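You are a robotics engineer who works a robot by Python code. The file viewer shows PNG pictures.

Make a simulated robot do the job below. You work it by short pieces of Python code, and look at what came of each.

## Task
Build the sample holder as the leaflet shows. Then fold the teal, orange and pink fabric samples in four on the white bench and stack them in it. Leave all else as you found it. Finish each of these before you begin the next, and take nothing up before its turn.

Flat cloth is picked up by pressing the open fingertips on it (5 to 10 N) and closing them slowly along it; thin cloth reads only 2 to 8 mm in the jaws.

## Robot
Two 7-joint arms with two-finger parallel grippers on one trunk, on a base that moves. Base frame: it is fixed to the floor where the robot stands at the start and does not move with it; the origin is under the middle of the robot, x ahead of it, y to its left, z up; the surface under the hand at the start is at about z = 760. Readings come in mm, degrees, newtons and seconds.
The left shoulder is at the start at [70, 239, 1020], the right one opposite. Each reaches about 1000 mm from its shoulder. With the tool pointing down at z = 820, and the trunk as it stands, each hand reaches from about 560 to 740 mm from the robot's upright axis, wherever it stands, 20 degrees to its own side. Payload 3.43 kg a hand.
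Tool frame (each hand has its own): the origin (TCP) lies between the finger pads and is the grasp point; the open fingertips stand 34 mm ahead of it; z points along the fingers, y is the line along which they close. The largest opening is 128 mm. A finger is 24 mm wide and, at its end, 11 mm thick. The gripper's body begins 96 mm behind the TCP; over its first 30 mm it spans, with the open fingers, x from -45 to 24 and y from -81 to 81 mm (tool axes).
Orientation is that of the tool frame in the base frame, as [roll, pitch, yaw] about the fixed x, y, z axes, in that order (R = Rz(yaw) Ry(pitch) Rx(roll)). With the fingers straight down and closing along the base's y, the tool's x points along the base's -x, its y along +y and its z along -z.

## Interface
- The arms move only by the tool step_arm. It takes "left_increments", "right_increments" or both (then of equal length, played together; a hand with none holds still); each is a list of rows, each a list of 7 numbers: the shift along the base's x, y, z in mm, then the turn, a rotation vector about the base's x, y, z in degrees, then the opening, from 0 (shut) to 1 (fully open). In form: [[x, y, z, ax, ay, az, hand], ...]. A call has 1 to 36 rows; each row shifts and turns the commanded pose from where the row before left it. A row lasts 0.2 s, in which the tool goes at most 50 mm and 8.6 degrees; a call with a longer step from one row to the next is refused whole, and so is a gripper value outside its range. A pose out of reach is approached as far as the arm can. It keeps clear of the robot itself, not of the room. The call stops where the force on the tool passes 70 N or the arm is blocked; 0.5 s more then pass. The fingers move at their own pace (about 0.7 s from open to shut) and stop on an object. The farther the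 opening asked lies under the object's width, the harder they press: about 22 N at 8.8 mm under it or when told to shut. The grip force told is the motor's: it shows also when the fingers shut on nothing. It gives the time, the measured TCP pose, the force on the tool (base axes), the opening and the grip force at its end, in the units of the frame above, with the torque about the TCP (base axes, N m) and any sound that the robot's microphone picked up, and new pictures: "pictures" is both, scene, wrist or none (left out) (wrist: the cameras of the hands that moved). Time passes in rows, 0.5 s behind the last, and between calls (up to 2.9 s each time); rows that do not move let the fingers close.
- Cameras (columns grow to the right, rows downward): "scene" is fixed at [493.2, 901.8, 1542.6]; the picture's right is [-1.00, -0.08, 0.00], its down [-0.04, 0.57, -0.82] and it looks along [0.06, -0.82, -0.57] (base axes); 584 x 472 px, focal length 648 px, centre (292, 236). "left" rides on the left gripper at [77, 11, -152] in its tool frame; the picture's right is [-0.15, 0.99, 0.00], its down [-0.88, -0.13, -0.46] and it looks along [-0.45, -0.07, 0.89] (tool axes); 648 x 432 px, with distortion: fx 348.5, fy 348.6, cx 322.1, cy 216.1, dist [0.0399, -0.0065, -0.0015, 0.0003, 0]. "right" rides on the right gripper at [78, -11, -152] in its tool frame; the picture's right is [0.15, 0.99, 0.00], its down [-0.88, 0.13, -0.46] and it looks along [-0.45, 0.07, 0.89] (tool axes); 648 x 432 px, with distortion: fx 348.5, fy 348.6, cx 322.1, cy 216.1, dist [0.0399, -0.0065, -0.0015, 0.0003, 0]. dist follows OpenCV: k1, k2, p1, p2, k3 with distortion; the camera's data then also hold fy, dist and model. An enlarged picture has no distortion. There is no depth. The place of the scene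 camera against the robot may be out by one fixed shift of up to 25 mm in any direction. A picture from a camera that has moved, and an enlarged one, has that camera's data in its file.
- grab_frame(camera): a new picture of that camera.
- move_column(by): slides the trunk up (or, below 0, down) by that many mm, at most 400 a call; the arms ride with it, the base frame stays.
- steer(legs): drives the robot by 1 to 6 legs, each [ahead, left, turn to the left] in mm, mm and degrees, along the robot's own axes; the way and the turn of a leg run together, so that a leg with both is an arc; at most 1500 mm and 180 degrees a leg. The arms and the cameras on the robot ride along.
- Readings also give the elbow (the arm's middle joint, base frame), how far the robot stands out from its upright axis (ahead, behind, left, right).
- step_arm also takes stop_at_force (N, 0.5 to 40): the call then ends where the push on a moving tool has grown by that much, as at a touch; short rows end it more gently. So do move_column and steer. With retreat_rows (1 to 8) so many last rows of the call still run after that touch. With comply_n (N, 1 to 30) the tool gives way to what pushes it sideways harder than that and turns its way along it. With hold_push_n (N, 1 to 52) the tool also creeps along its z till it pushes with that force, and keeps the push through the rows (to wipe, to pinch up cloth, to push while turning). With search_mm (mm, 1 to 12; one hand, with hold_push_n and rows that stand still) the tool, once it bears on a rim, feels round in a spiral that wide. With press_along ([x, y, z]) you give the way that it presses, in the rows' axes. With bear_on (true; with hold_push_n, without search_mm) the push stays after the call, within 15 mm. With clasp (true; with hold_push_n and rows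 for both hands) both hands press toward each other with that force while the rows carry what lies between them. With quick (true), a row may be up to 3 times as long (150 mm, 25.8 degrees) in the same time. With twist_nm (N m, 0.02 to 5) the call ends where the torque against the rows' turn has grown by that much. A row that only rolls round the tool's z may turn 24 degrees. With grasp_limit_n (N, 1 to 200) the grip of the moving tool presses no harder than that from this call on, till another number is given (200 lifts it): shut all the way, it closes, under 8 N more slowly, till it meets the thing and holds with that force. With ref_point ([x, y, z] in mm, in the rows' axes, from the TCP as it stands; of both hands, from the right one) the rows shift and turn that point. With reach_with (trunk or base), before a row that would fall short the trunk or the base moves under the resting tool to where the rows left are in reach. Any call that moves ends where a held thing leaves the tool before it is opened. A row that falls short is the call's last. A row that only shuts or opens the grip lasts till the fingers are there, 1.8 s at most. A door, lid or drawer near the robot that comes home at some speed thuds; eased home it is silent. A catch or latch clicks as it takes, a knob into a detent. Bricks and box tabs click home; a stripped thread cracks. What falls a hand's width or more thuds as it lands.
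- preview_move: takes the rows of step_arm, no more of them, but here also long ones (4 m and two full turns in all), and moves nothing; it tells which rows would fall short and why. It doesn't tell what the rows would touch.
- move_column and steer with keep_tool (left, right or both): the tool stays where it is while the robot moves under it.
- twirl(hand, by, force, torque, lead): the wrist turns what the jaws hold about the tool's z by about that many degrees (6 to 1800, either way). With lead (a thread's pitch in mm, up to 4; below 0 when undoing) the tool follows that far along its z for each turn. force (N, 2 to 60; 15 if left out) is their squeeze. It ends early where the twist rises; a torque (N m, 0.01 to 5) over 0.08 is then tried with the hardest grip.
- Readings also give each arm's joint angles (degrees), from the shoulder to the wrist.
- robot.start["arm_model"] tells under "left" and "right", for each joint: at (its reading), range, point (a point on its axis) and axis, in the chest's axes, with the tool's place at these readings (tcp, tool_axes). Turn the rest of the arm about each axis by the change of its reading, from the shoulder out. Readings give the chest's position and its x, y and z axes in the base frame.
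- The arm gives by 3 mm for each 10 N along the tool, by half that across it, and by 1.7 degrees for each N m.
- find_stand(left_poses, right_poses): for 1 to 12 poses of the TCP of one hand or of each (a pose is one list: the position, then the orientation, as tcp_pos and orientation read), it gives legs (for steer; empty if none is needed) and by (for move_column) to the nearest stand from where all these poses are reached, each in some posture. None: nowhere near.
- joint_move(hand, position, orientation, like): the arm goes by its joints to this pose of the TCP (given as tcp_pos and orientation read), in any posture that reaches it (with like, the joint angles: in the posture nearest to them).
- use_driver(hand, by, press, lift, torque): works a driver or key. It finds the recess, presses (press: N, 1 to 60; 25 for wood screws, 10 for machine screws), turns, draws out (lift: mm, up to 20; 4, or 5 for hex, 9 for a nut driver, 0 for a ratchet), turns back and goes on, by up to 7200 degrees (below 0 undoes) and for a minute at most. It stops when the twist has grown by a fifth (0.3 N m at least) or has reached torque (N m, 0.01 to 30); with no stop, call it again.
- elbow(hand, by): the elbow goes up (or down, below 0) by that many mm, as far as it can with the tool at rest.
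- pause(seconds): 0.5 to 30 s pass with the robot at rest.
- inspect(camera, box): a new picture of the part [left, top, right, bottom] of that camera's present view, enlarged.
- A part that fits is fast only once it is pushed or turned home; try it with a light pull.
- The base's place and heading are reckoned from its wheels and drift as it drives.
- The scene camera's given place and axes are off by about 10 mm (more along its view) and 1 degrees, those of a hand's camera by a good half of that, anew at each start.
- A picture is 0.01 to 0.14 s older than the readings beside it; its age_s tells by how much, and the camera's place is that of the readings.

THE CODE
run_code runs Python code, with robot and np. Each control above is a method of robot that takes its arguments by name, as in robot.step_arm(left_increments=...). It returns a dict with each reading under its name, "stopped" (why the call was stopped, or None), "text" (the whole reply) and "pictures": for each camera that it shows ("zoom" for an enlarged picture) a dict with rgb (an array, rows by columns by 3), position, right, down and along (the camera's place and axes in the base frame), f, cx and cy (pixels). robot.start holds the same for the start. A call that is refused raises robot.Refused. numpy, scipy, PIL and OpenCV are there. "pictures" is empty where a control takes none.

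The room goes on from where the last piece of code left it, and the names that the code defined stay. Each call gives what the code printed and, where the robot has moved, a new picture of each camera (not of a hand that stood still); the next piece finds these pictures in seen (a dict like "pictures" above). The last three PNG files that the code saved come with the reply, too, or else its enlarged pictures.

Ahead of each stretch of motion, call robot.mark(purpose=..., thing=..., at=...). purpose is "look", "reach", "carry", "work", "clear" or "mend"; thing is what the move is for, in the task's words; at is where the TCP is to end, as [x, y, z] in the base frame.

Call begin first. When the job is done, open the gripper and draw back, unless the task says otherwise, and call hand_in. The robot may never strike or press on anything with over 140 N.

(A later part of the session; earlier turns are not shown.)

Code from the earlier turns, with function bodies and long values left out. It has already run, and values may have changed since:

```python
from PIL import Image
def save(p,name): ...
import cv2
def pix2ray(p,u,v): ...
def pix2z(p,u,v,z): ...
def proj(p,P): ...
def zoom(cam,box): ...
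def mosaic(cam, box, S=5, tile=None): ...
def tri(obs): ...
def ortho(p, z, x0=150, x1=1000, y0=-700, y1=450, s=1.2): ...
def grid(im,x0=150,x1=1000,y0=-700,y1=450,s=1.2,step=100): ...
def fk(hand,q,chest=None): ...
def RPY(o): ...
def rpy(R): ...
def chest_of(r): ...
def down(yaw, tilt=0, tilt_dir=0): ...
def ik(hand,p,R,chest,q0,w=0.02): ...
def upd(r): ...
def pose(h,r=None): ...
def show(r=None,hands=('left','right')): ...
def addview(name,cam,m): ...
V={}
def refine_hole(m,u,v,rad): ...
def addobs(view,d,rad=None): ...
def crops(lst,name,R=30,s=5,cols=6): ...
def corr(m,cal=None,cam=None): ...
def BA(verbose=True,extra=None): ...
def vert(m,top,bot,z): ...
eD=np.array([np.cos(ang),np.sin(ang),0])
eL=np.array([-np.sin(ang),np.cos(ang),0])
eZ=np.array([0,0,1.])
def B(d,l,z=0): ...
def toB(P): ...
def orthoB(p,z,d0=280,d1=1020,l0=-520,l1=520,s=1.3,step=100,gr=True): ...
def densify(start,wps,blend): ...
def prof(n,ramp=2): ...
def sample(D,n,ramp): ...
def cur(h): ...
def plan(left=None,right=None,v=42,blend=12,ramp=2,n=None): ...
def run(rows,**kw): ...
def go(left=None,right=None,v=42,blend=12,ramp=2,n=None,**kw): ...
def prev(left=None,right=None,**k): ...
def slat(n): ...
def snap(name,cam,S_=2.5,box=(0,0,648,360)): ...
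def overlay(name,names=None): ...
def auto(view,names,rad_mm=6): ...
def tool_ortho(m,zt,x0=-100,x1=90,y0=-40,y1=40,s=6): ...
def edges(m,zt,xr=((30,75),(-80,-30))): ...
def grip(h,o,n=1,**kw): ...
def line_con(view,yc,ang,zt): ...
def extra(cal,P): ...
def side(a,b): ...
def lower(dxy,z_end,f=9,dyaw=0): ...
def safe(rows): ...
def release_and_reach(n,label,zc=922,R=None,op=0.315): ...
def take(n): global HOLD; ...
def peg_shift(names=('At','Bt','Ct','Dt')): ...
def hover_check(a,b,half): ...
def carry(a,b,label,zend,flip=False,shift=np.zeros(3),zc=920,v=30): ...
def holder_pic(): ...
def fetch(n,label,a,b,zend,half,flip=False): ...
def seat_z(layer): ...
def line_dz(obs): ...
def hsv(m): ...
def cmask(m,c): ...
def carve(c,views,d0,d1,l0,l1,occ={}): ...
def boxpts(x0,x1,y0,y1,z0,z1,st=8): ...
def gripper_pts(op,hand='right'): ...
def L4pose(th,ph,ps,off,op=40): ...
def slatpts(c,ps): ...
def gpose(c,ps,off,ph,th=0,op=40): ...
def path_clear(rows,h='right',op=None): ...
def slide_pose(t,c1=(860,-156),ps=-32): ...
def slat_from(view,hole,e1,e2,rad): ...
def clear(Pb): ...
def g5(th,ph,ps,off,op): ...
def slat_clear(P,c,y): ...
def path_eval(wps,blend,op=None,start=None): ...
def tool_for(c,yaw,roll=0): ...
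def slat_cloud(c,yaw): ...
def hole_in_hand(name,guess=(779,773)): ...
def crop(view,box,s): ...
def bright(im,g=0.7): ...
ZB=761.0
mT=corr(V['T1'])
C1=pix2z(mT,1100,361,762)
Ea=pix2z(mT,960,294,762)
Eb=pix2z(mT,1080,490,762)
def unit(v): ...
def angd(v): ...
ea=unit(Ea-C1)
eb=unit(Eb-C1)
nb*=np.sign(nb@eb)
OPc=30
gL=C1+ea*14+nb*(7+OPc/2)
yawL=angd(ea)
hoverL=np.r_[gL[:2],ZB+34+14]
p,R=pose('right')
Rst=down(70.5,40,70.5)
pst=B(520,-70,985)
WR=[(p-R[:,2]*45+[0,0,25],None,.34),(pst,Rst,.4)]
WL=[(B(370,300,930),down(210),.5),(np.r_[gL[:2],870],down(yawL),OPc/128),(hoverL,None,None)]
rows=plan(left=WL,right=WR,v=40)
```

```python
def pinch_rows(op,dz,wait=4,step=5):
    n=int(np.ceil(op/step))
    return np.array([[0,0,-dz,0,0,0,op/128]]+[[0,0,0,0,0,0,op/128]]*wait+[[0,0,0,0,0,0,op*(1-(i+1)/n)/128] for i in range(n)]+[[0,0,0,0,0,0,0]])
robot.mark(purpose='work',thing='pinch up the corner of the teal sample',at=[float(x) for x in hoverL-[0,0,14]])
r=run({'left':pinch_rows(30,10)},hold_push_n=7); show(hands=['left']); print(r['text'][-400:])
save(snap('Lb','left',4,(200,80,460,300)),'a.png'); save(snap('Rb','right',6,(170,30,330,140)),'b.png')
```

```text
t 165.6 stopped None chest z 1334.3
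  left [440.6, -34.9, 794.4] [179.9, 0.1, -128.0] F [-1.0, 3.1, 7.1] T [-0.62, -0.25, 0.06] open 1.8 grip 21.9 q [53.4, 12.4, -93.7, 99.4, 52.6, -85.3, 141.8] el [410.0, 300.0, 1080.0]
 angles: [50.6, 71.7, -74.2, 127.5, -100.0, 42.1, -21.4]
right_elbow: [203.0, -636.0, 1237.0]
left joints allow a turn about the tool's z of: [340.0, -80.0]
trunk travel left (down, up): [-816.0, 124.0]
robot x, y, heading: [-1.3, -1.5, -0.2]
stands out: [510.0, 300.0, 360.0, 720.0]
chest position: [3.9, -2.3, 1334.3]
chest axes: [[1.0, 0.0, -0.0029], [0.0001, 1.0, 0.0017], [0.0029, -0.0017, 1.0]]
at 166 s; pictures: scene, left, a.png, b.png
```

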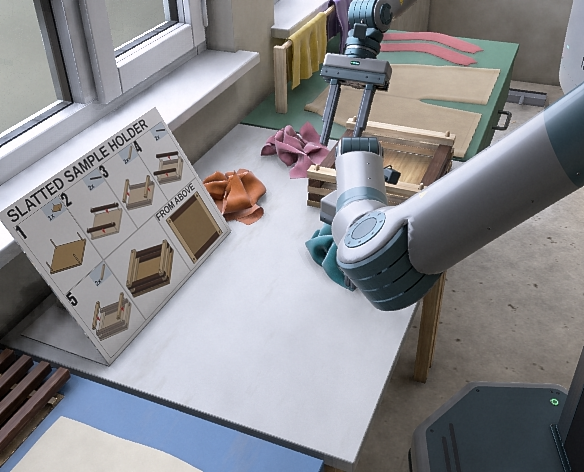

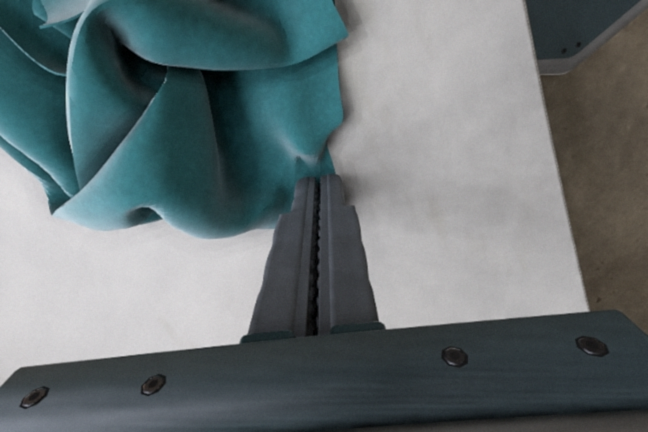

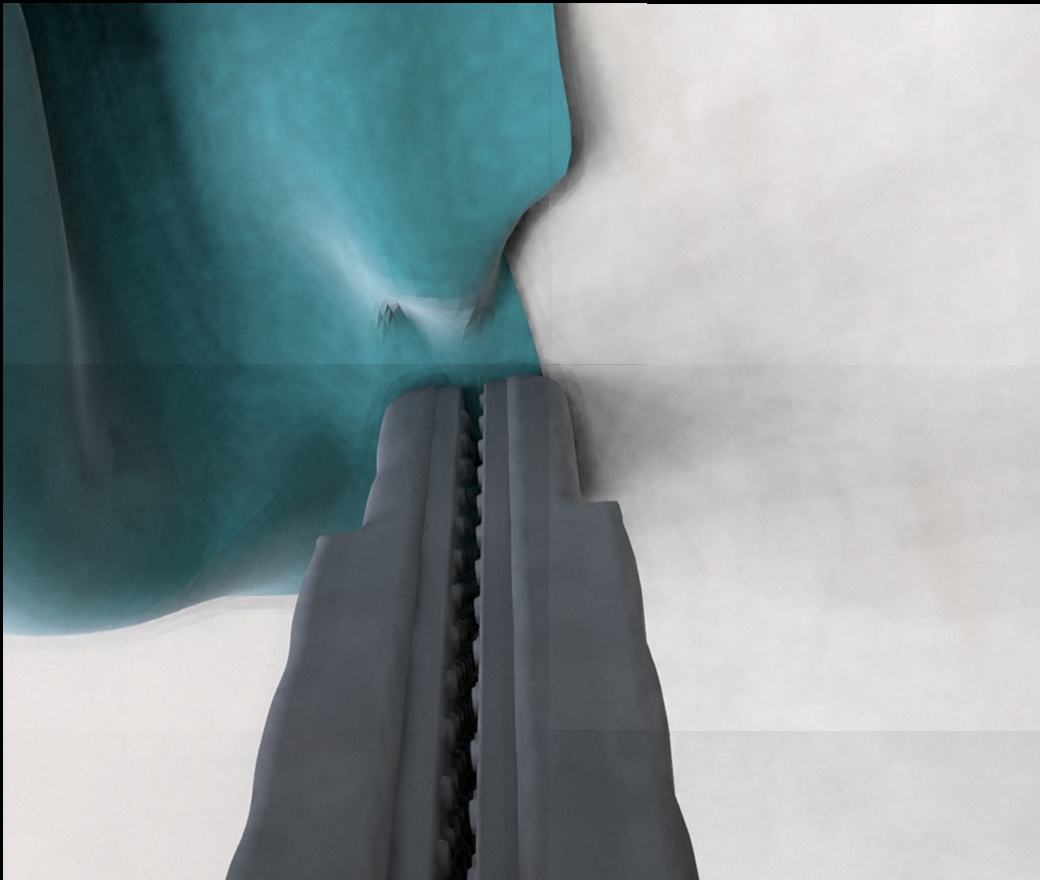

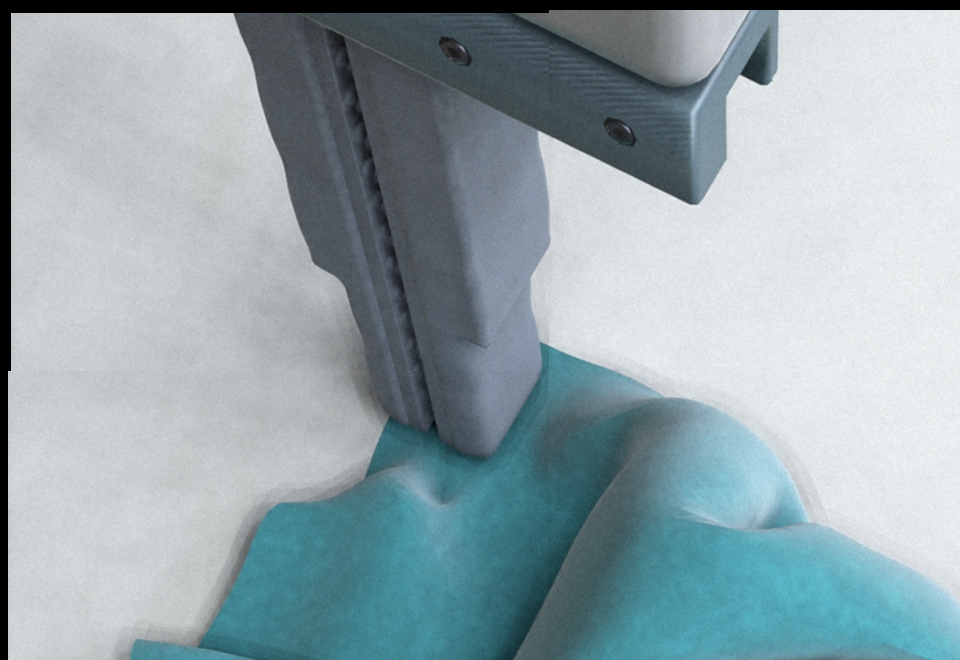

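```python
p,R=pose('left')
tgt=B(490,250,1125)
robot.mark(purpose='work',thing='lift the teal sample so that it hangs open',at=[float(x) for x in tgt])
rows=plan(left=[(p+[0,0,60]+eL*15,None,None),(tgt,down(250.5),None)],v=32,ramp=3)
if safe(rows): run(rows)
show()
save(snap('Lc','left'),'a.png'); save(snap('Rc','right'),'b.png'); save(addview('Sc','scene',mosaic('scene',[200,60,480,400],3.5)),'c.png')
```

```text
t 169.3 stopped None chest z 1333.9
  left [545.2, 72.7, 1122.8] [179.8, 0.0, -109.2] F [-1.6, 3.6, -0.7] T [-0.64, -0.42, 0.08] open 1.6 grip 21.7 q [84.1, 26.0, -77.9, 109.6, 88.0, -100.7, 153.7] el [468.0, 398.0, 1300.0]
  right [466.2, -240.2, 982.5] [179.3, -39.5, 71.1] F [-2.6, 0.6, -3.0] T [0.18, -0.49, -0.39] open 50.9 grip 0.0 q [50.6, 71.8, -74.2, 127.6, -99.9, 42.1, -21.5] el [202.0, -637.0, 1237.0]
at 172 s; pictures: scene, left, a.png, b.png, c.png
```

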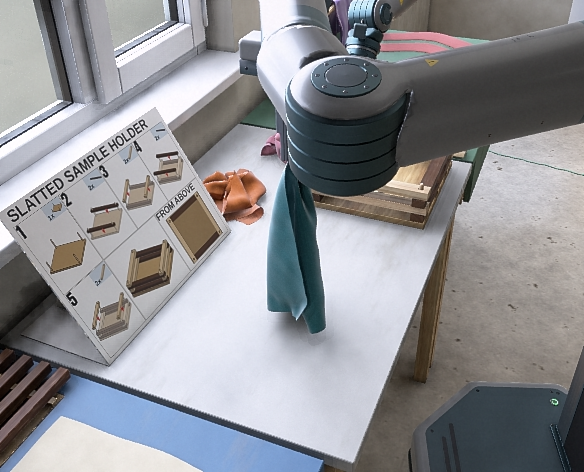

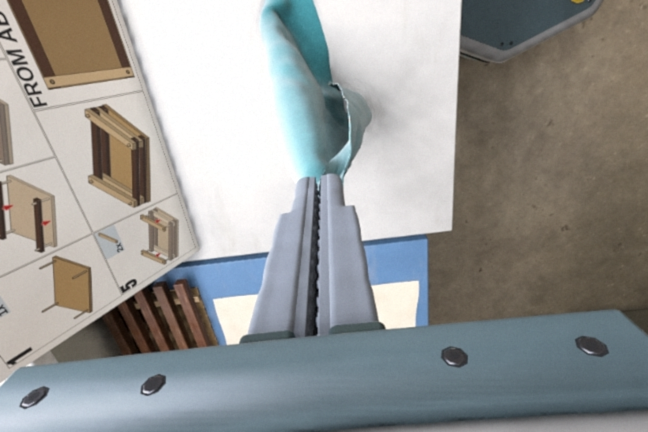

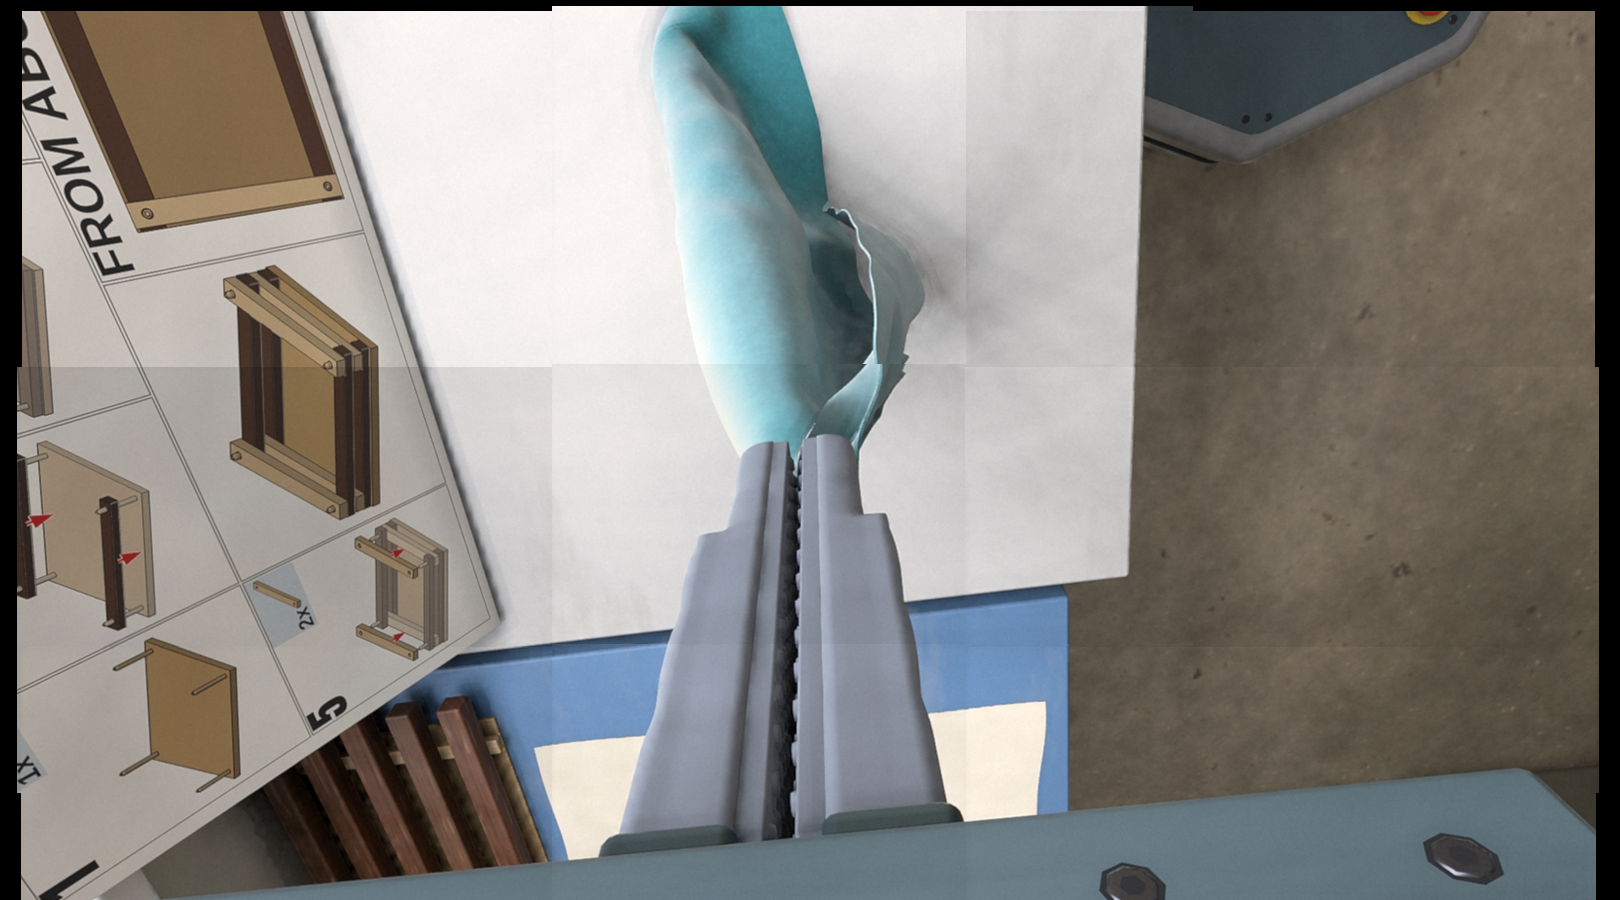

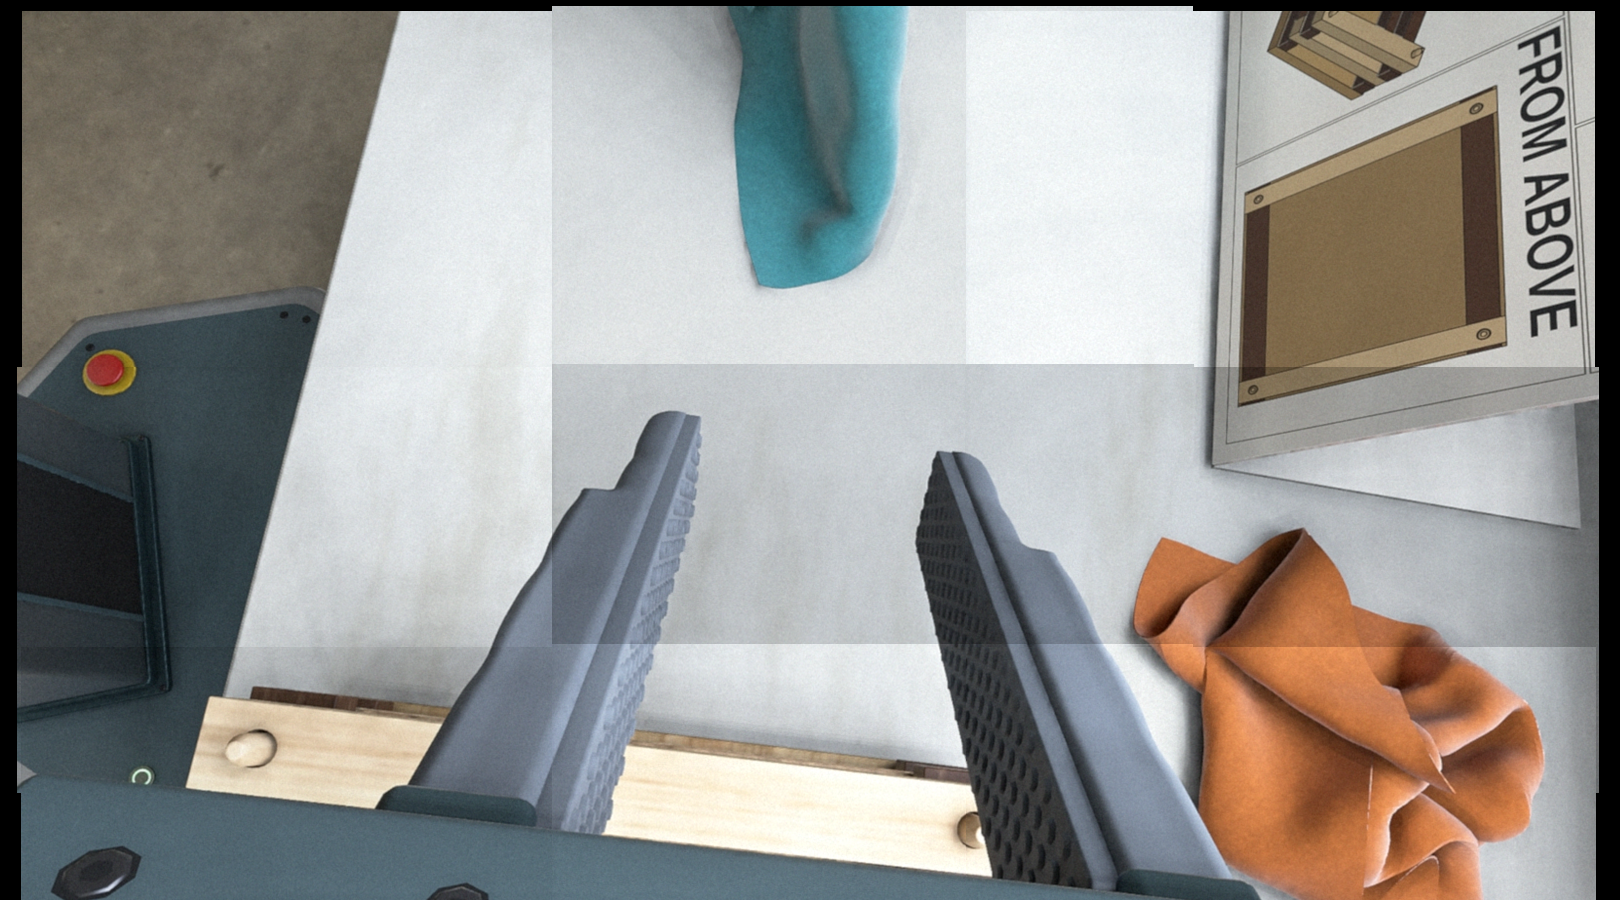

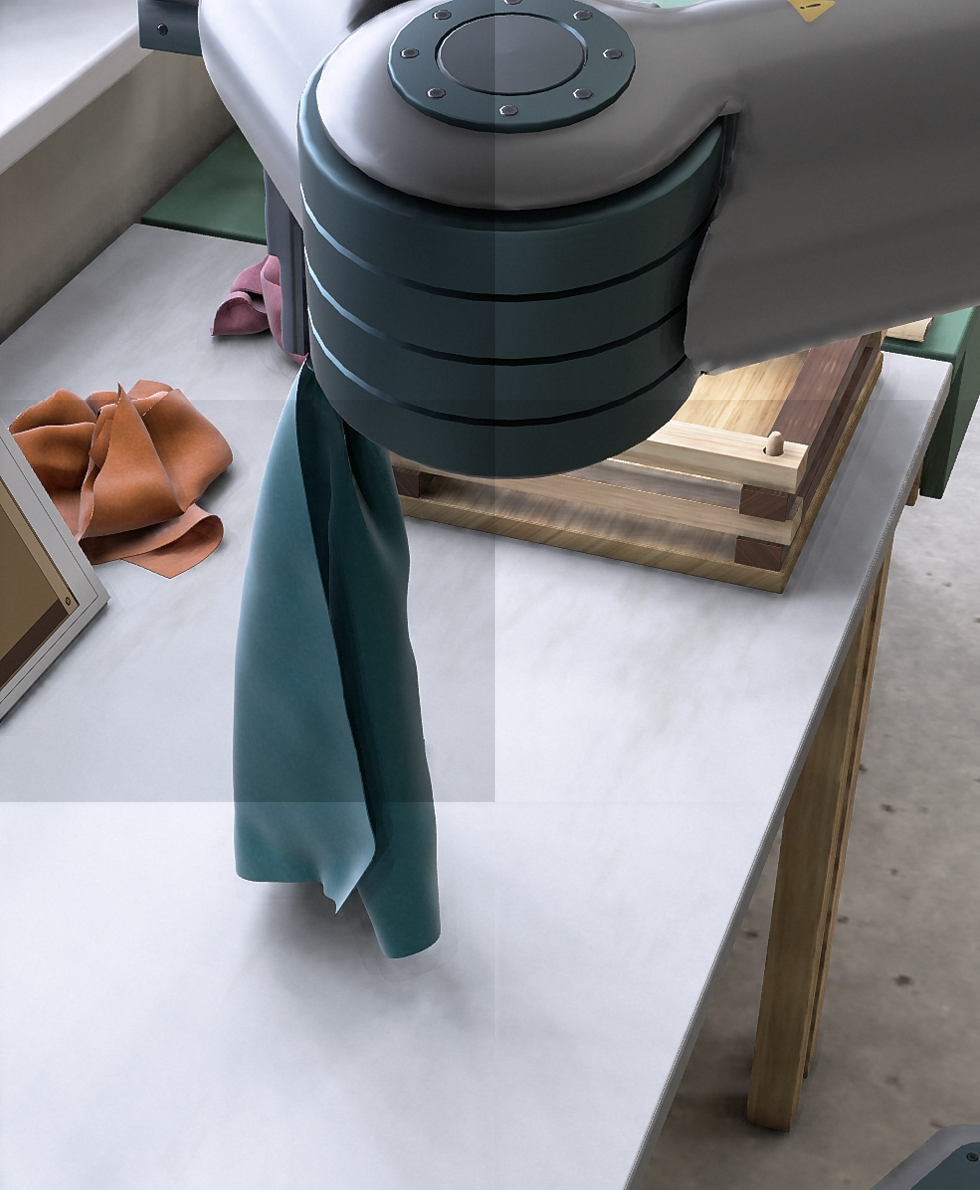

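```python
save(snap('Lc','left',5,(230,0,420,200)),'a.png'); save(snap('Rc','right',6,(240,0,420,130)),'b.png'); save(addview('Sc','scene',mosaic('scene',[250,155,345,345],6)),'c.png')
```

```text
at 172 s; pictures: a.png, b.png, c.png
```

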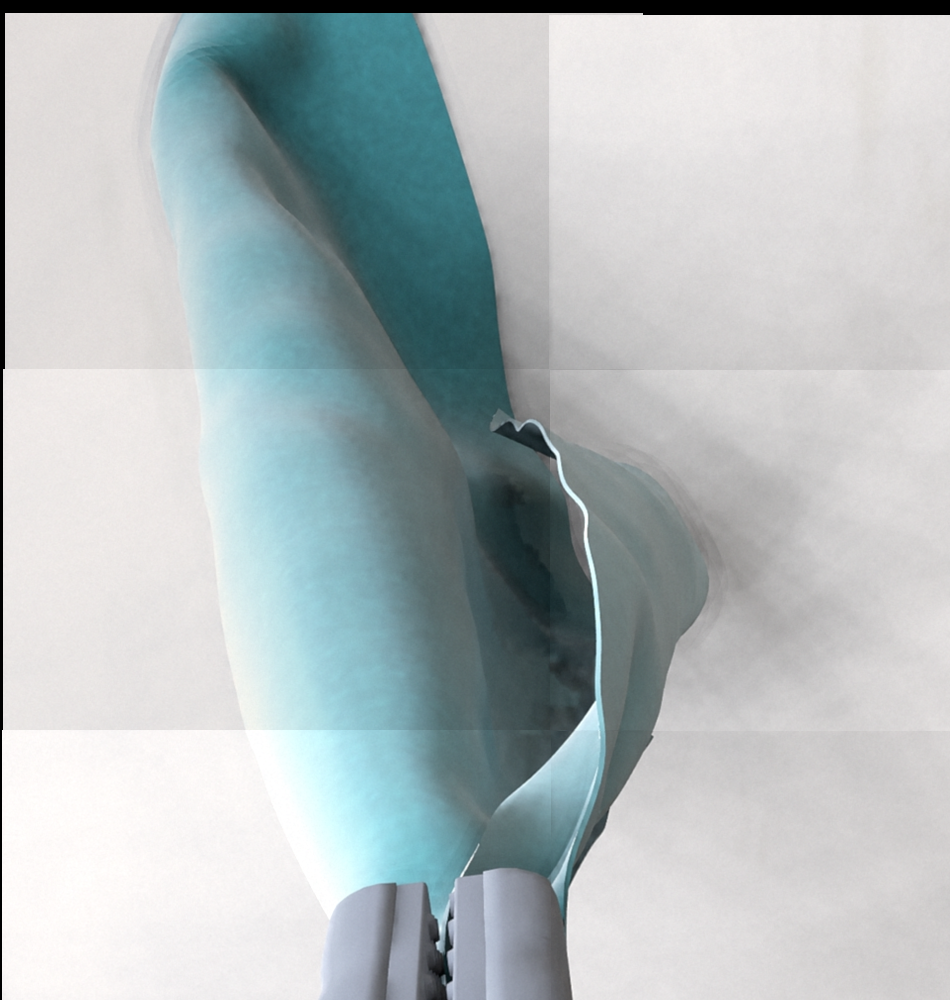

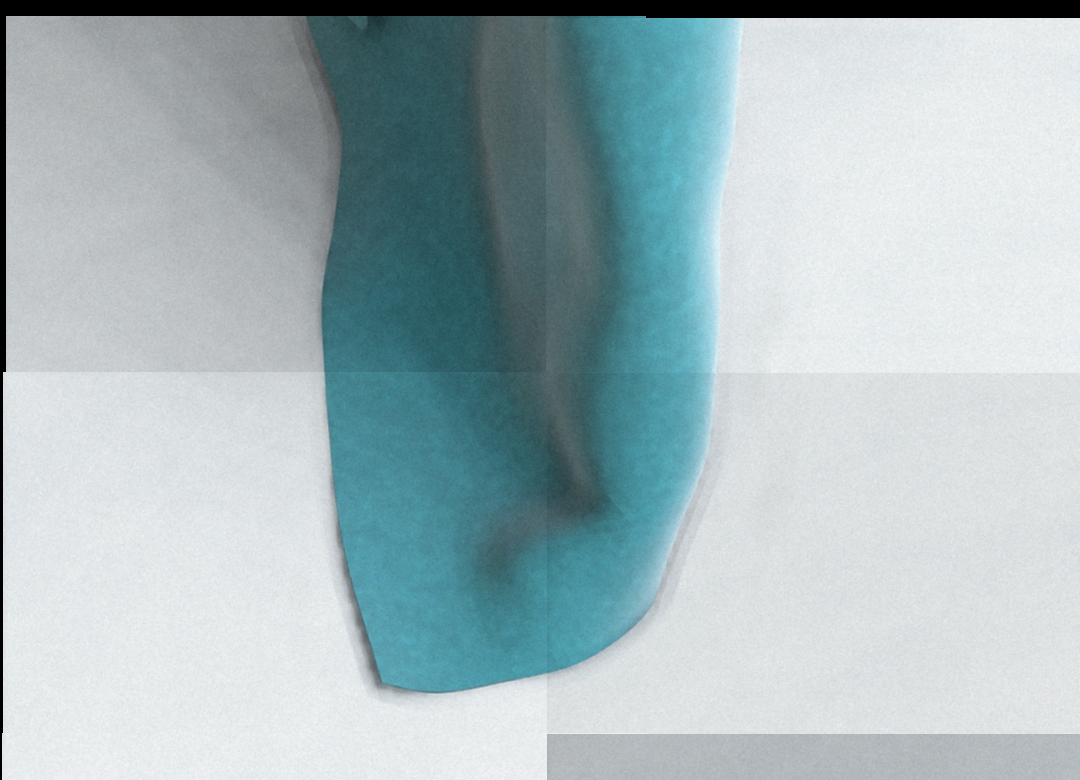

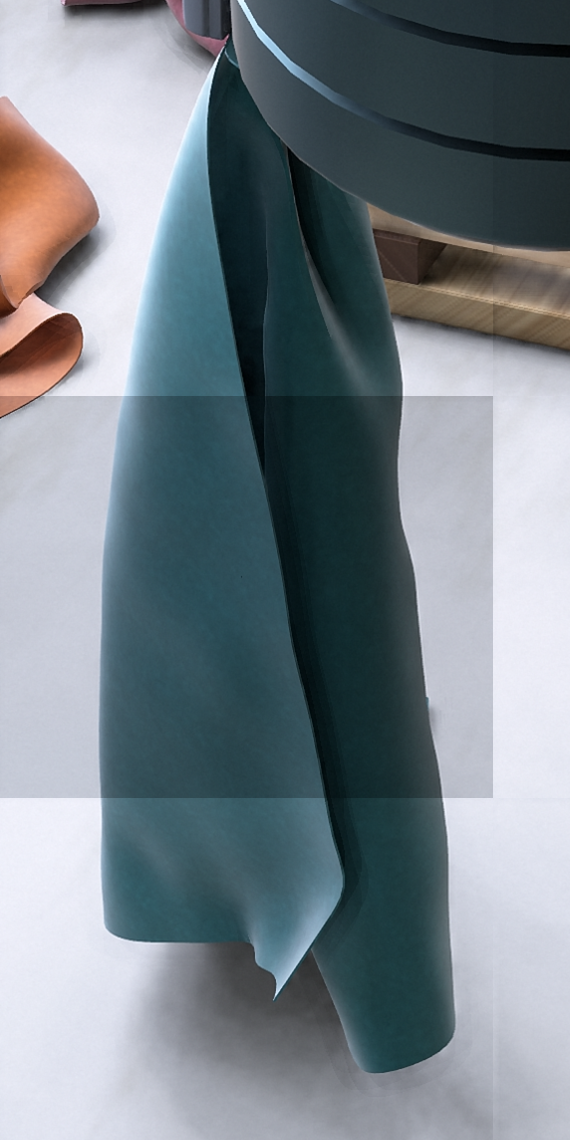

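```python
def T3(*obs):
    X,e=tri([(corr(V[v]),u,w) for v,u,w in obs]); print(toB(X),'err',np.round(e,1)); return X
C3=T3(('Lc',493,424),('Rc',361,29))
C2=T3(('Lc',653,738),('Sc',274,1000))
pL,RL=pose('left'); tipL=pL+RL[:,2]*34; print(toB(tipL),np.linalg.norm(C3-tipL),np.linalg.norm(C2-tipL))
print('tail',toB(pix2z(corr(V['Rc']),382,685,762)))
mS_=corr(V['Sc']); print('C3 in scene',proj(mS_,C3))
mLc=corr(V['Lc'])
for (u,v),z in [((530,421),C3[2]+15),((558,458),C3[2]+35),((586,512),C3[2]+60),((598,700),C3[2]+180)]: print(toB(pix2z(mLc,u,v,z)))
```

```text
[475.7 225.6 790.6] err [0.9 0.9]
[452.7 308.  825.2] err [8.9 8.9]
[ 489.5  250.5 1088.8] 299.5659085181029 272.28174478054007
tail [497.1 101.2 762. ]
C3 in scene [342.8 890. ]
[467.2 224.5 805.6]
[461.8 231.6 825.6]
[457.5 241.  850.6]
[464.2 253.3 970.6]
at 172 s; pictures: none, as the robot has not moved
```

```python
tgt=B(495,260,1255)
Rst=down(70.5,75,70.5); pst=B(465,70,945)
rows=plan(left=[(tgt,down(215),None)],right=[(pst,Rst,36/128)],v=25,ramp=3)
robot.mark(purpose='reach',thing='second corner of the teal sample',at=[float(x) for x in B(465,225,930)])
if safe(rows): run(rows)
show()
```

```text
t 174.6 stopped None chest z 1333.6
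  left [553.5, 80.4, 1254.4] [-179.8, 0.1, -145.0] F [0.0, 2.1, -0.4] T [-0.38, -0.05, 0.06] open 1.6 grip 22.2 q [103.3, 26.5, -83.0, 104.1, 104.5, -99.1, 114.4] el [456.0, 402.0, 1429.0]
  right [461.3, -89.1, 945.2] [-179.5, -75.0, 69.7] F [-1.1, 1.4, -2.6] T [0.33, -0.24, -0.31] open 36.1 grip 0.2 q [23.8, 54.6, -63.6, 118.4, -70.2, 11.8, -67.6] el [193.0, -572.0, 1091.0]
at 175 s; pictures: scene, right, left
```

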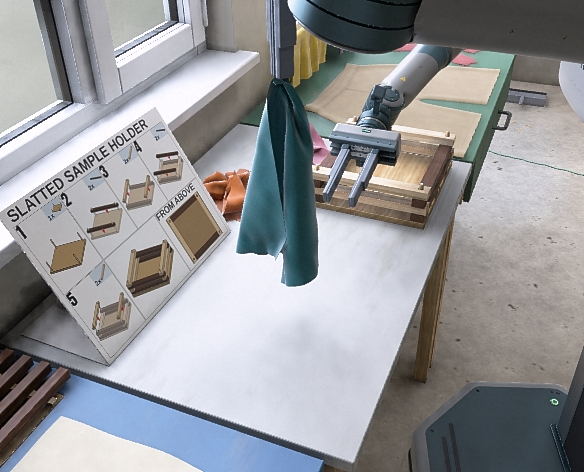

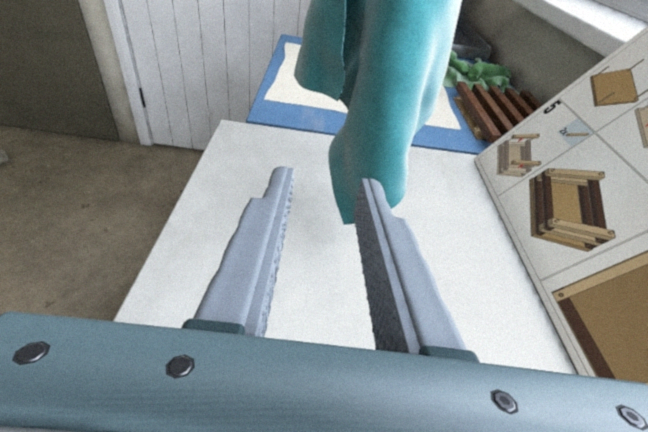

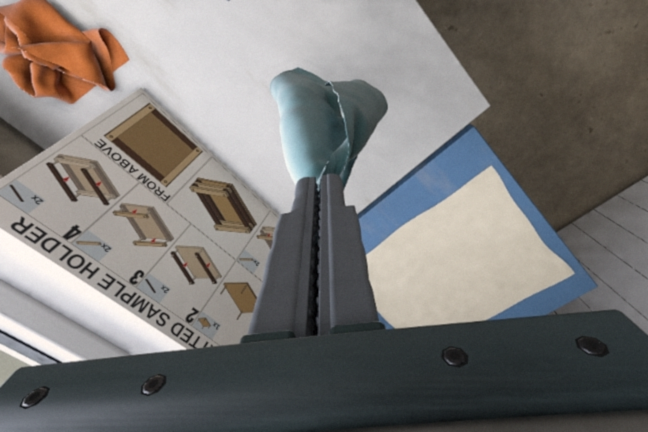

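```python
def look3(sbox=(230,80,380,360),lbox=(180,0,460,260),rbox=(120,0,520,330)):
    save(snap('Lc','left',3.5,lbox),'a.png'); save(snap('Rc','right',3,rbox),'b.png'); save(addview('Sc','scene',mosaic('scene',list(sbox),4)),'c.png')
look3()
```

```text
at 178 s; pictures: a.png, b.png, c.png
```

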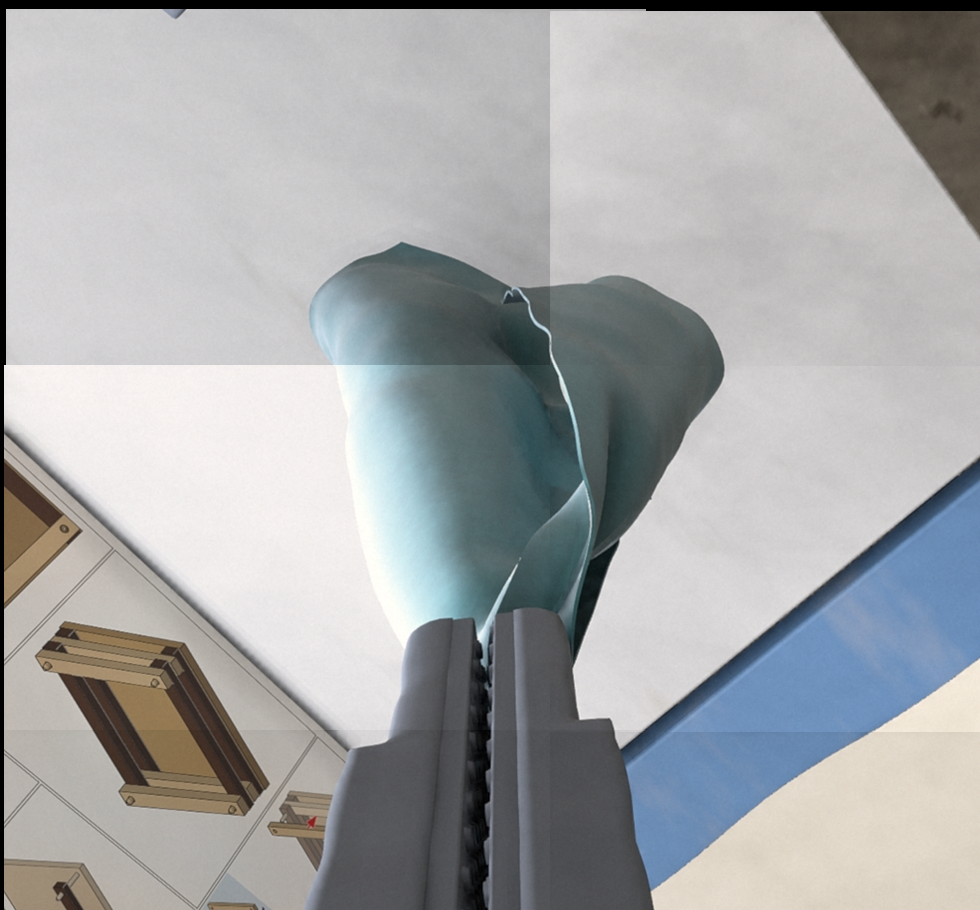

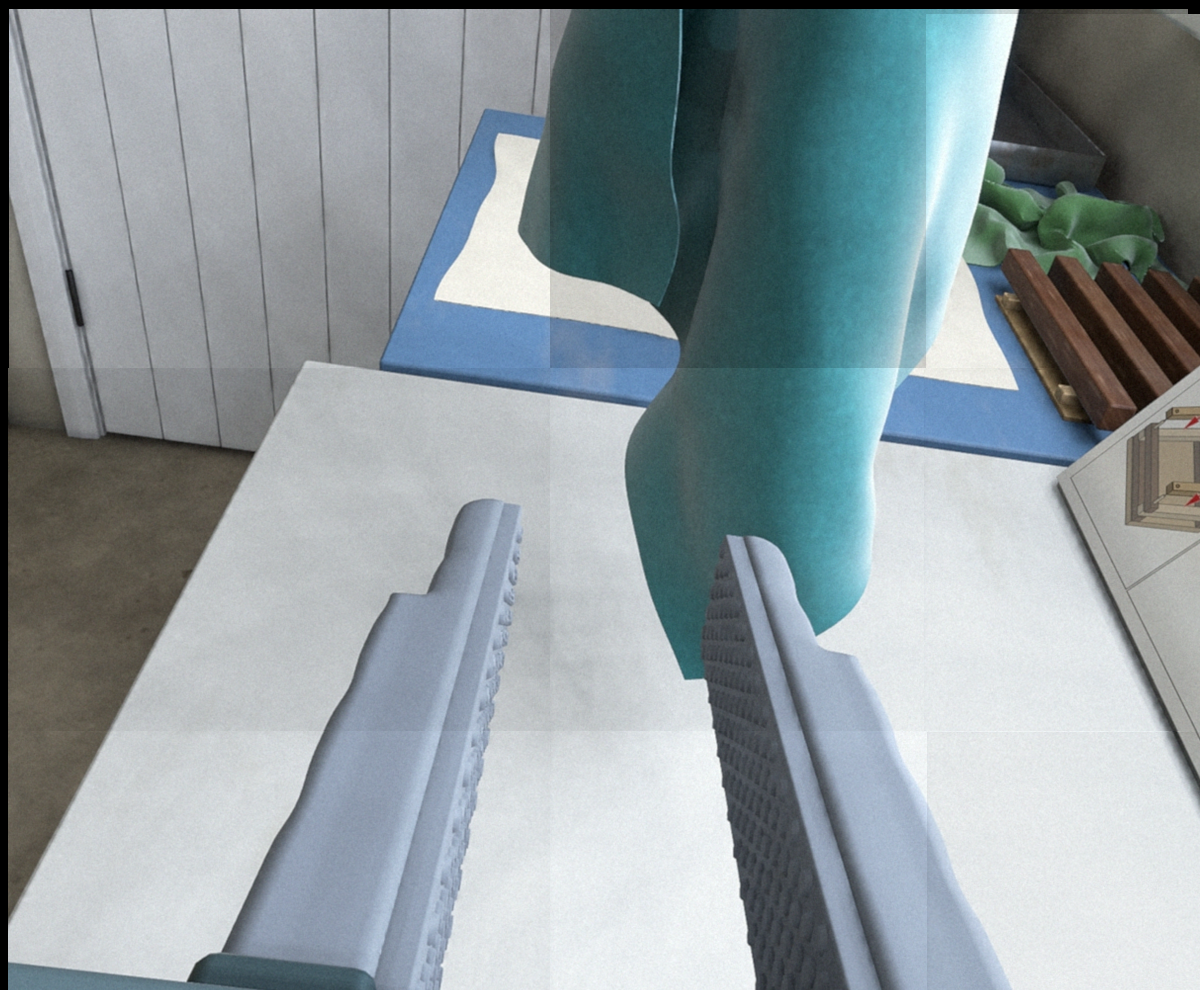

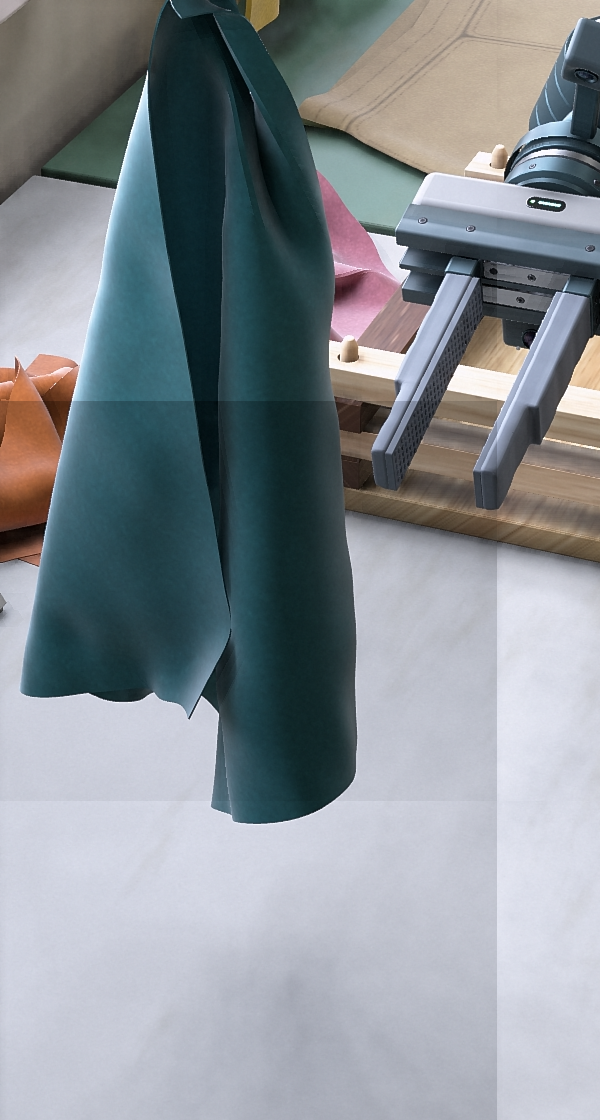

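```python
old=V['Rc']['rgb'].copy()
snap('Lc','left',3.5,(180,0,460,260)); snap('Rc','right',3,(120,0,520,330)); addview('Sc','scene',mosaic('scene',[230,80,380,360],4))
print('change',np.abs(cv2.GaussianBlur(old,(7,7),0).astype(int)-cv2.GaussianBlur(V['Rc']['rgb'],(7,7),0)).max(2)[:700,500:1050].__gt__(30).sum())
C3=T3(('Lc',505,299),('Rc',660,305)); T3(('Sc',212,808),('Rc',660,305)); T3(('Lc',505,299),('Sc',212,808))
C4=T3(('Lc',402,243),('Rc',685,680))
def epi(vA,uvA,vB,curveB):
    best=None; cB=np.array(curveB,float); t=np.linspace(0,len(cB)-1,200); c=np.c_[np.interp(t,range(len(cB)),cB[:,0]),np.interp(t,range(len(cB)),cB[:,1])]
    for u,v in c:
        X,e=tri([(corr(V[vA]),*uvA),(corr(V[vB]),u,v)])
        if best is None or e[0]<best[1]: best=(X,e[0])
    print(toB(best[0]),round(best[1],1)); return best[0]
curveL=[(505,299),(508,291),(516,289),(527,300),(535,322),(548,337),(555,365),(568,392),(577,435),(585,480)]
for uv in [(674,270),(678,220),(672,160),(678,90),(681,12)]: epi('Rc',uv,'Lc',curveL)
mLc=corr(V['Lc'])
for uv in [(560,288),(615,277),(722,360),(500,310),(455,275),(500,335)]: print(uv,toB(pix2z(mLc,*uv,925)))
Image.fromarray(np.hstack([cv2.resize(V['Lc']['rgb'][220:520,400:700],None,fx=2.5,fy=2.5),cv2.resize(bright(V['Rc']['rgb'][60:360,500:800]),None,fx=2.5,fy=2.5)])).save('a.png')
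```

```text
change 1753
[475.6 243.2 928.6] err [0.9 0.9]
[480.9 309.4 900.5] err [1.3 1.3]
[494.3 253.9 853.4] err [12.6 12.6]
[502.7 203.6 817.8] err [0. 0.]
[479.5 275.7 926.6] 0.0
[477.6 271.3 943.7] 0.0
[470.6 238.6 970.1] 0.0
[469.8 251.  983.8] 0.0
[ 466.9  244.8 1002.5] 0.0
(560, 288) [459.2 254.6 925. ]
(615, 277) [441.9 265.7 925. ]
(722, 360) [431.6 316.  925. ]
(500, 310) [480.8 245.  925. ]
(455, 275) [484.5 224.7 925. ]
(500, 335) [486.9 251.5 925. ]
at 178 s; pictures: a.png
```

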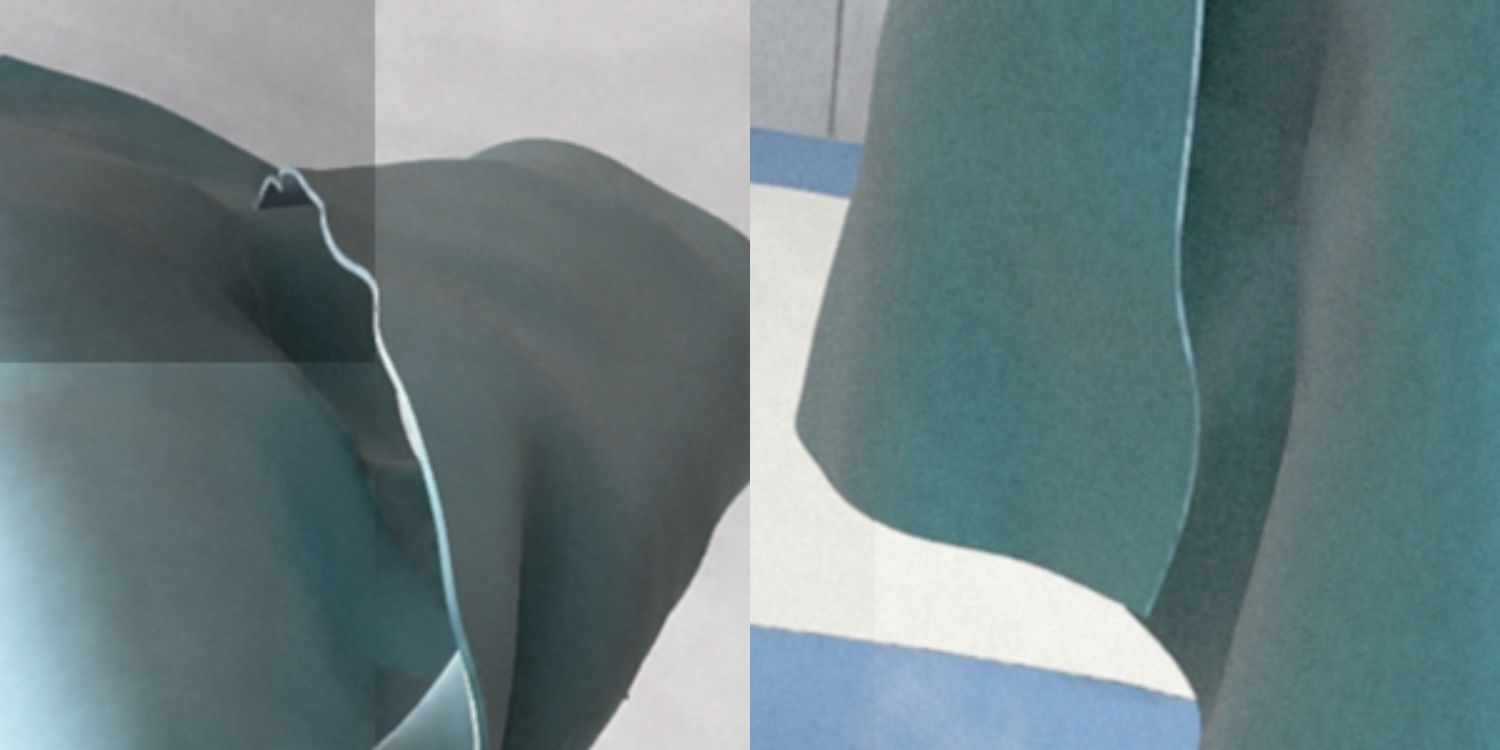

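```python
Rg=down(92,80,92); OPg=34
edge=B(477,243,940); yv=Rg[:,1]; print(toB(yv))
far=yv*np.sign(yv@eD)
def tcp_for(depth): return edge+far*(4-OPg/2)+Rg[:,2]*(depth-34)
rows=plan(right=[(tcp_for(-60)-far*12,Rg,OPg/128),(tcp_for(-12),None,None)],v=22,blend=8)
if safe(rows): run(rows)
show(hands=['right'])
```

```text
[ 0.9  0.4 -0. ]
t 180.8 stopped None chest z 1333.6
  right [519.8, 24.9, 947.8] [-180.0, -80.0, 92.4] F [-0.6, 1.0, -1.2] T [0.16, -0.04, -0.14] open 34.5 grip 0.1 q [32.7, 32.4, -57.7, 94.6, -58.2, 43.8, -82.5] el [288.0, -445.0, 1026.0]
at 181 s; pictures: scene, right
```

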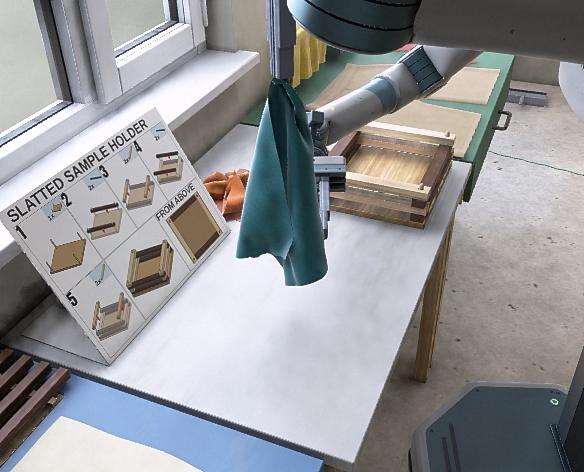

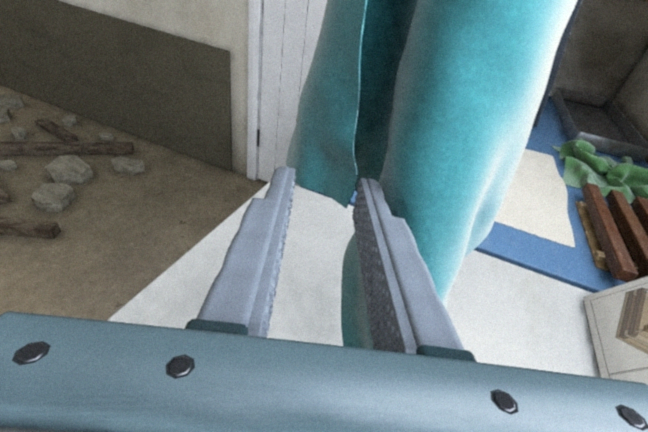

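```python
look3(lbox=(220,0,440,200),rbox=(180,40,480,320))
```

```text
at 183 s; pictures: a.png, b.png, c.png
```

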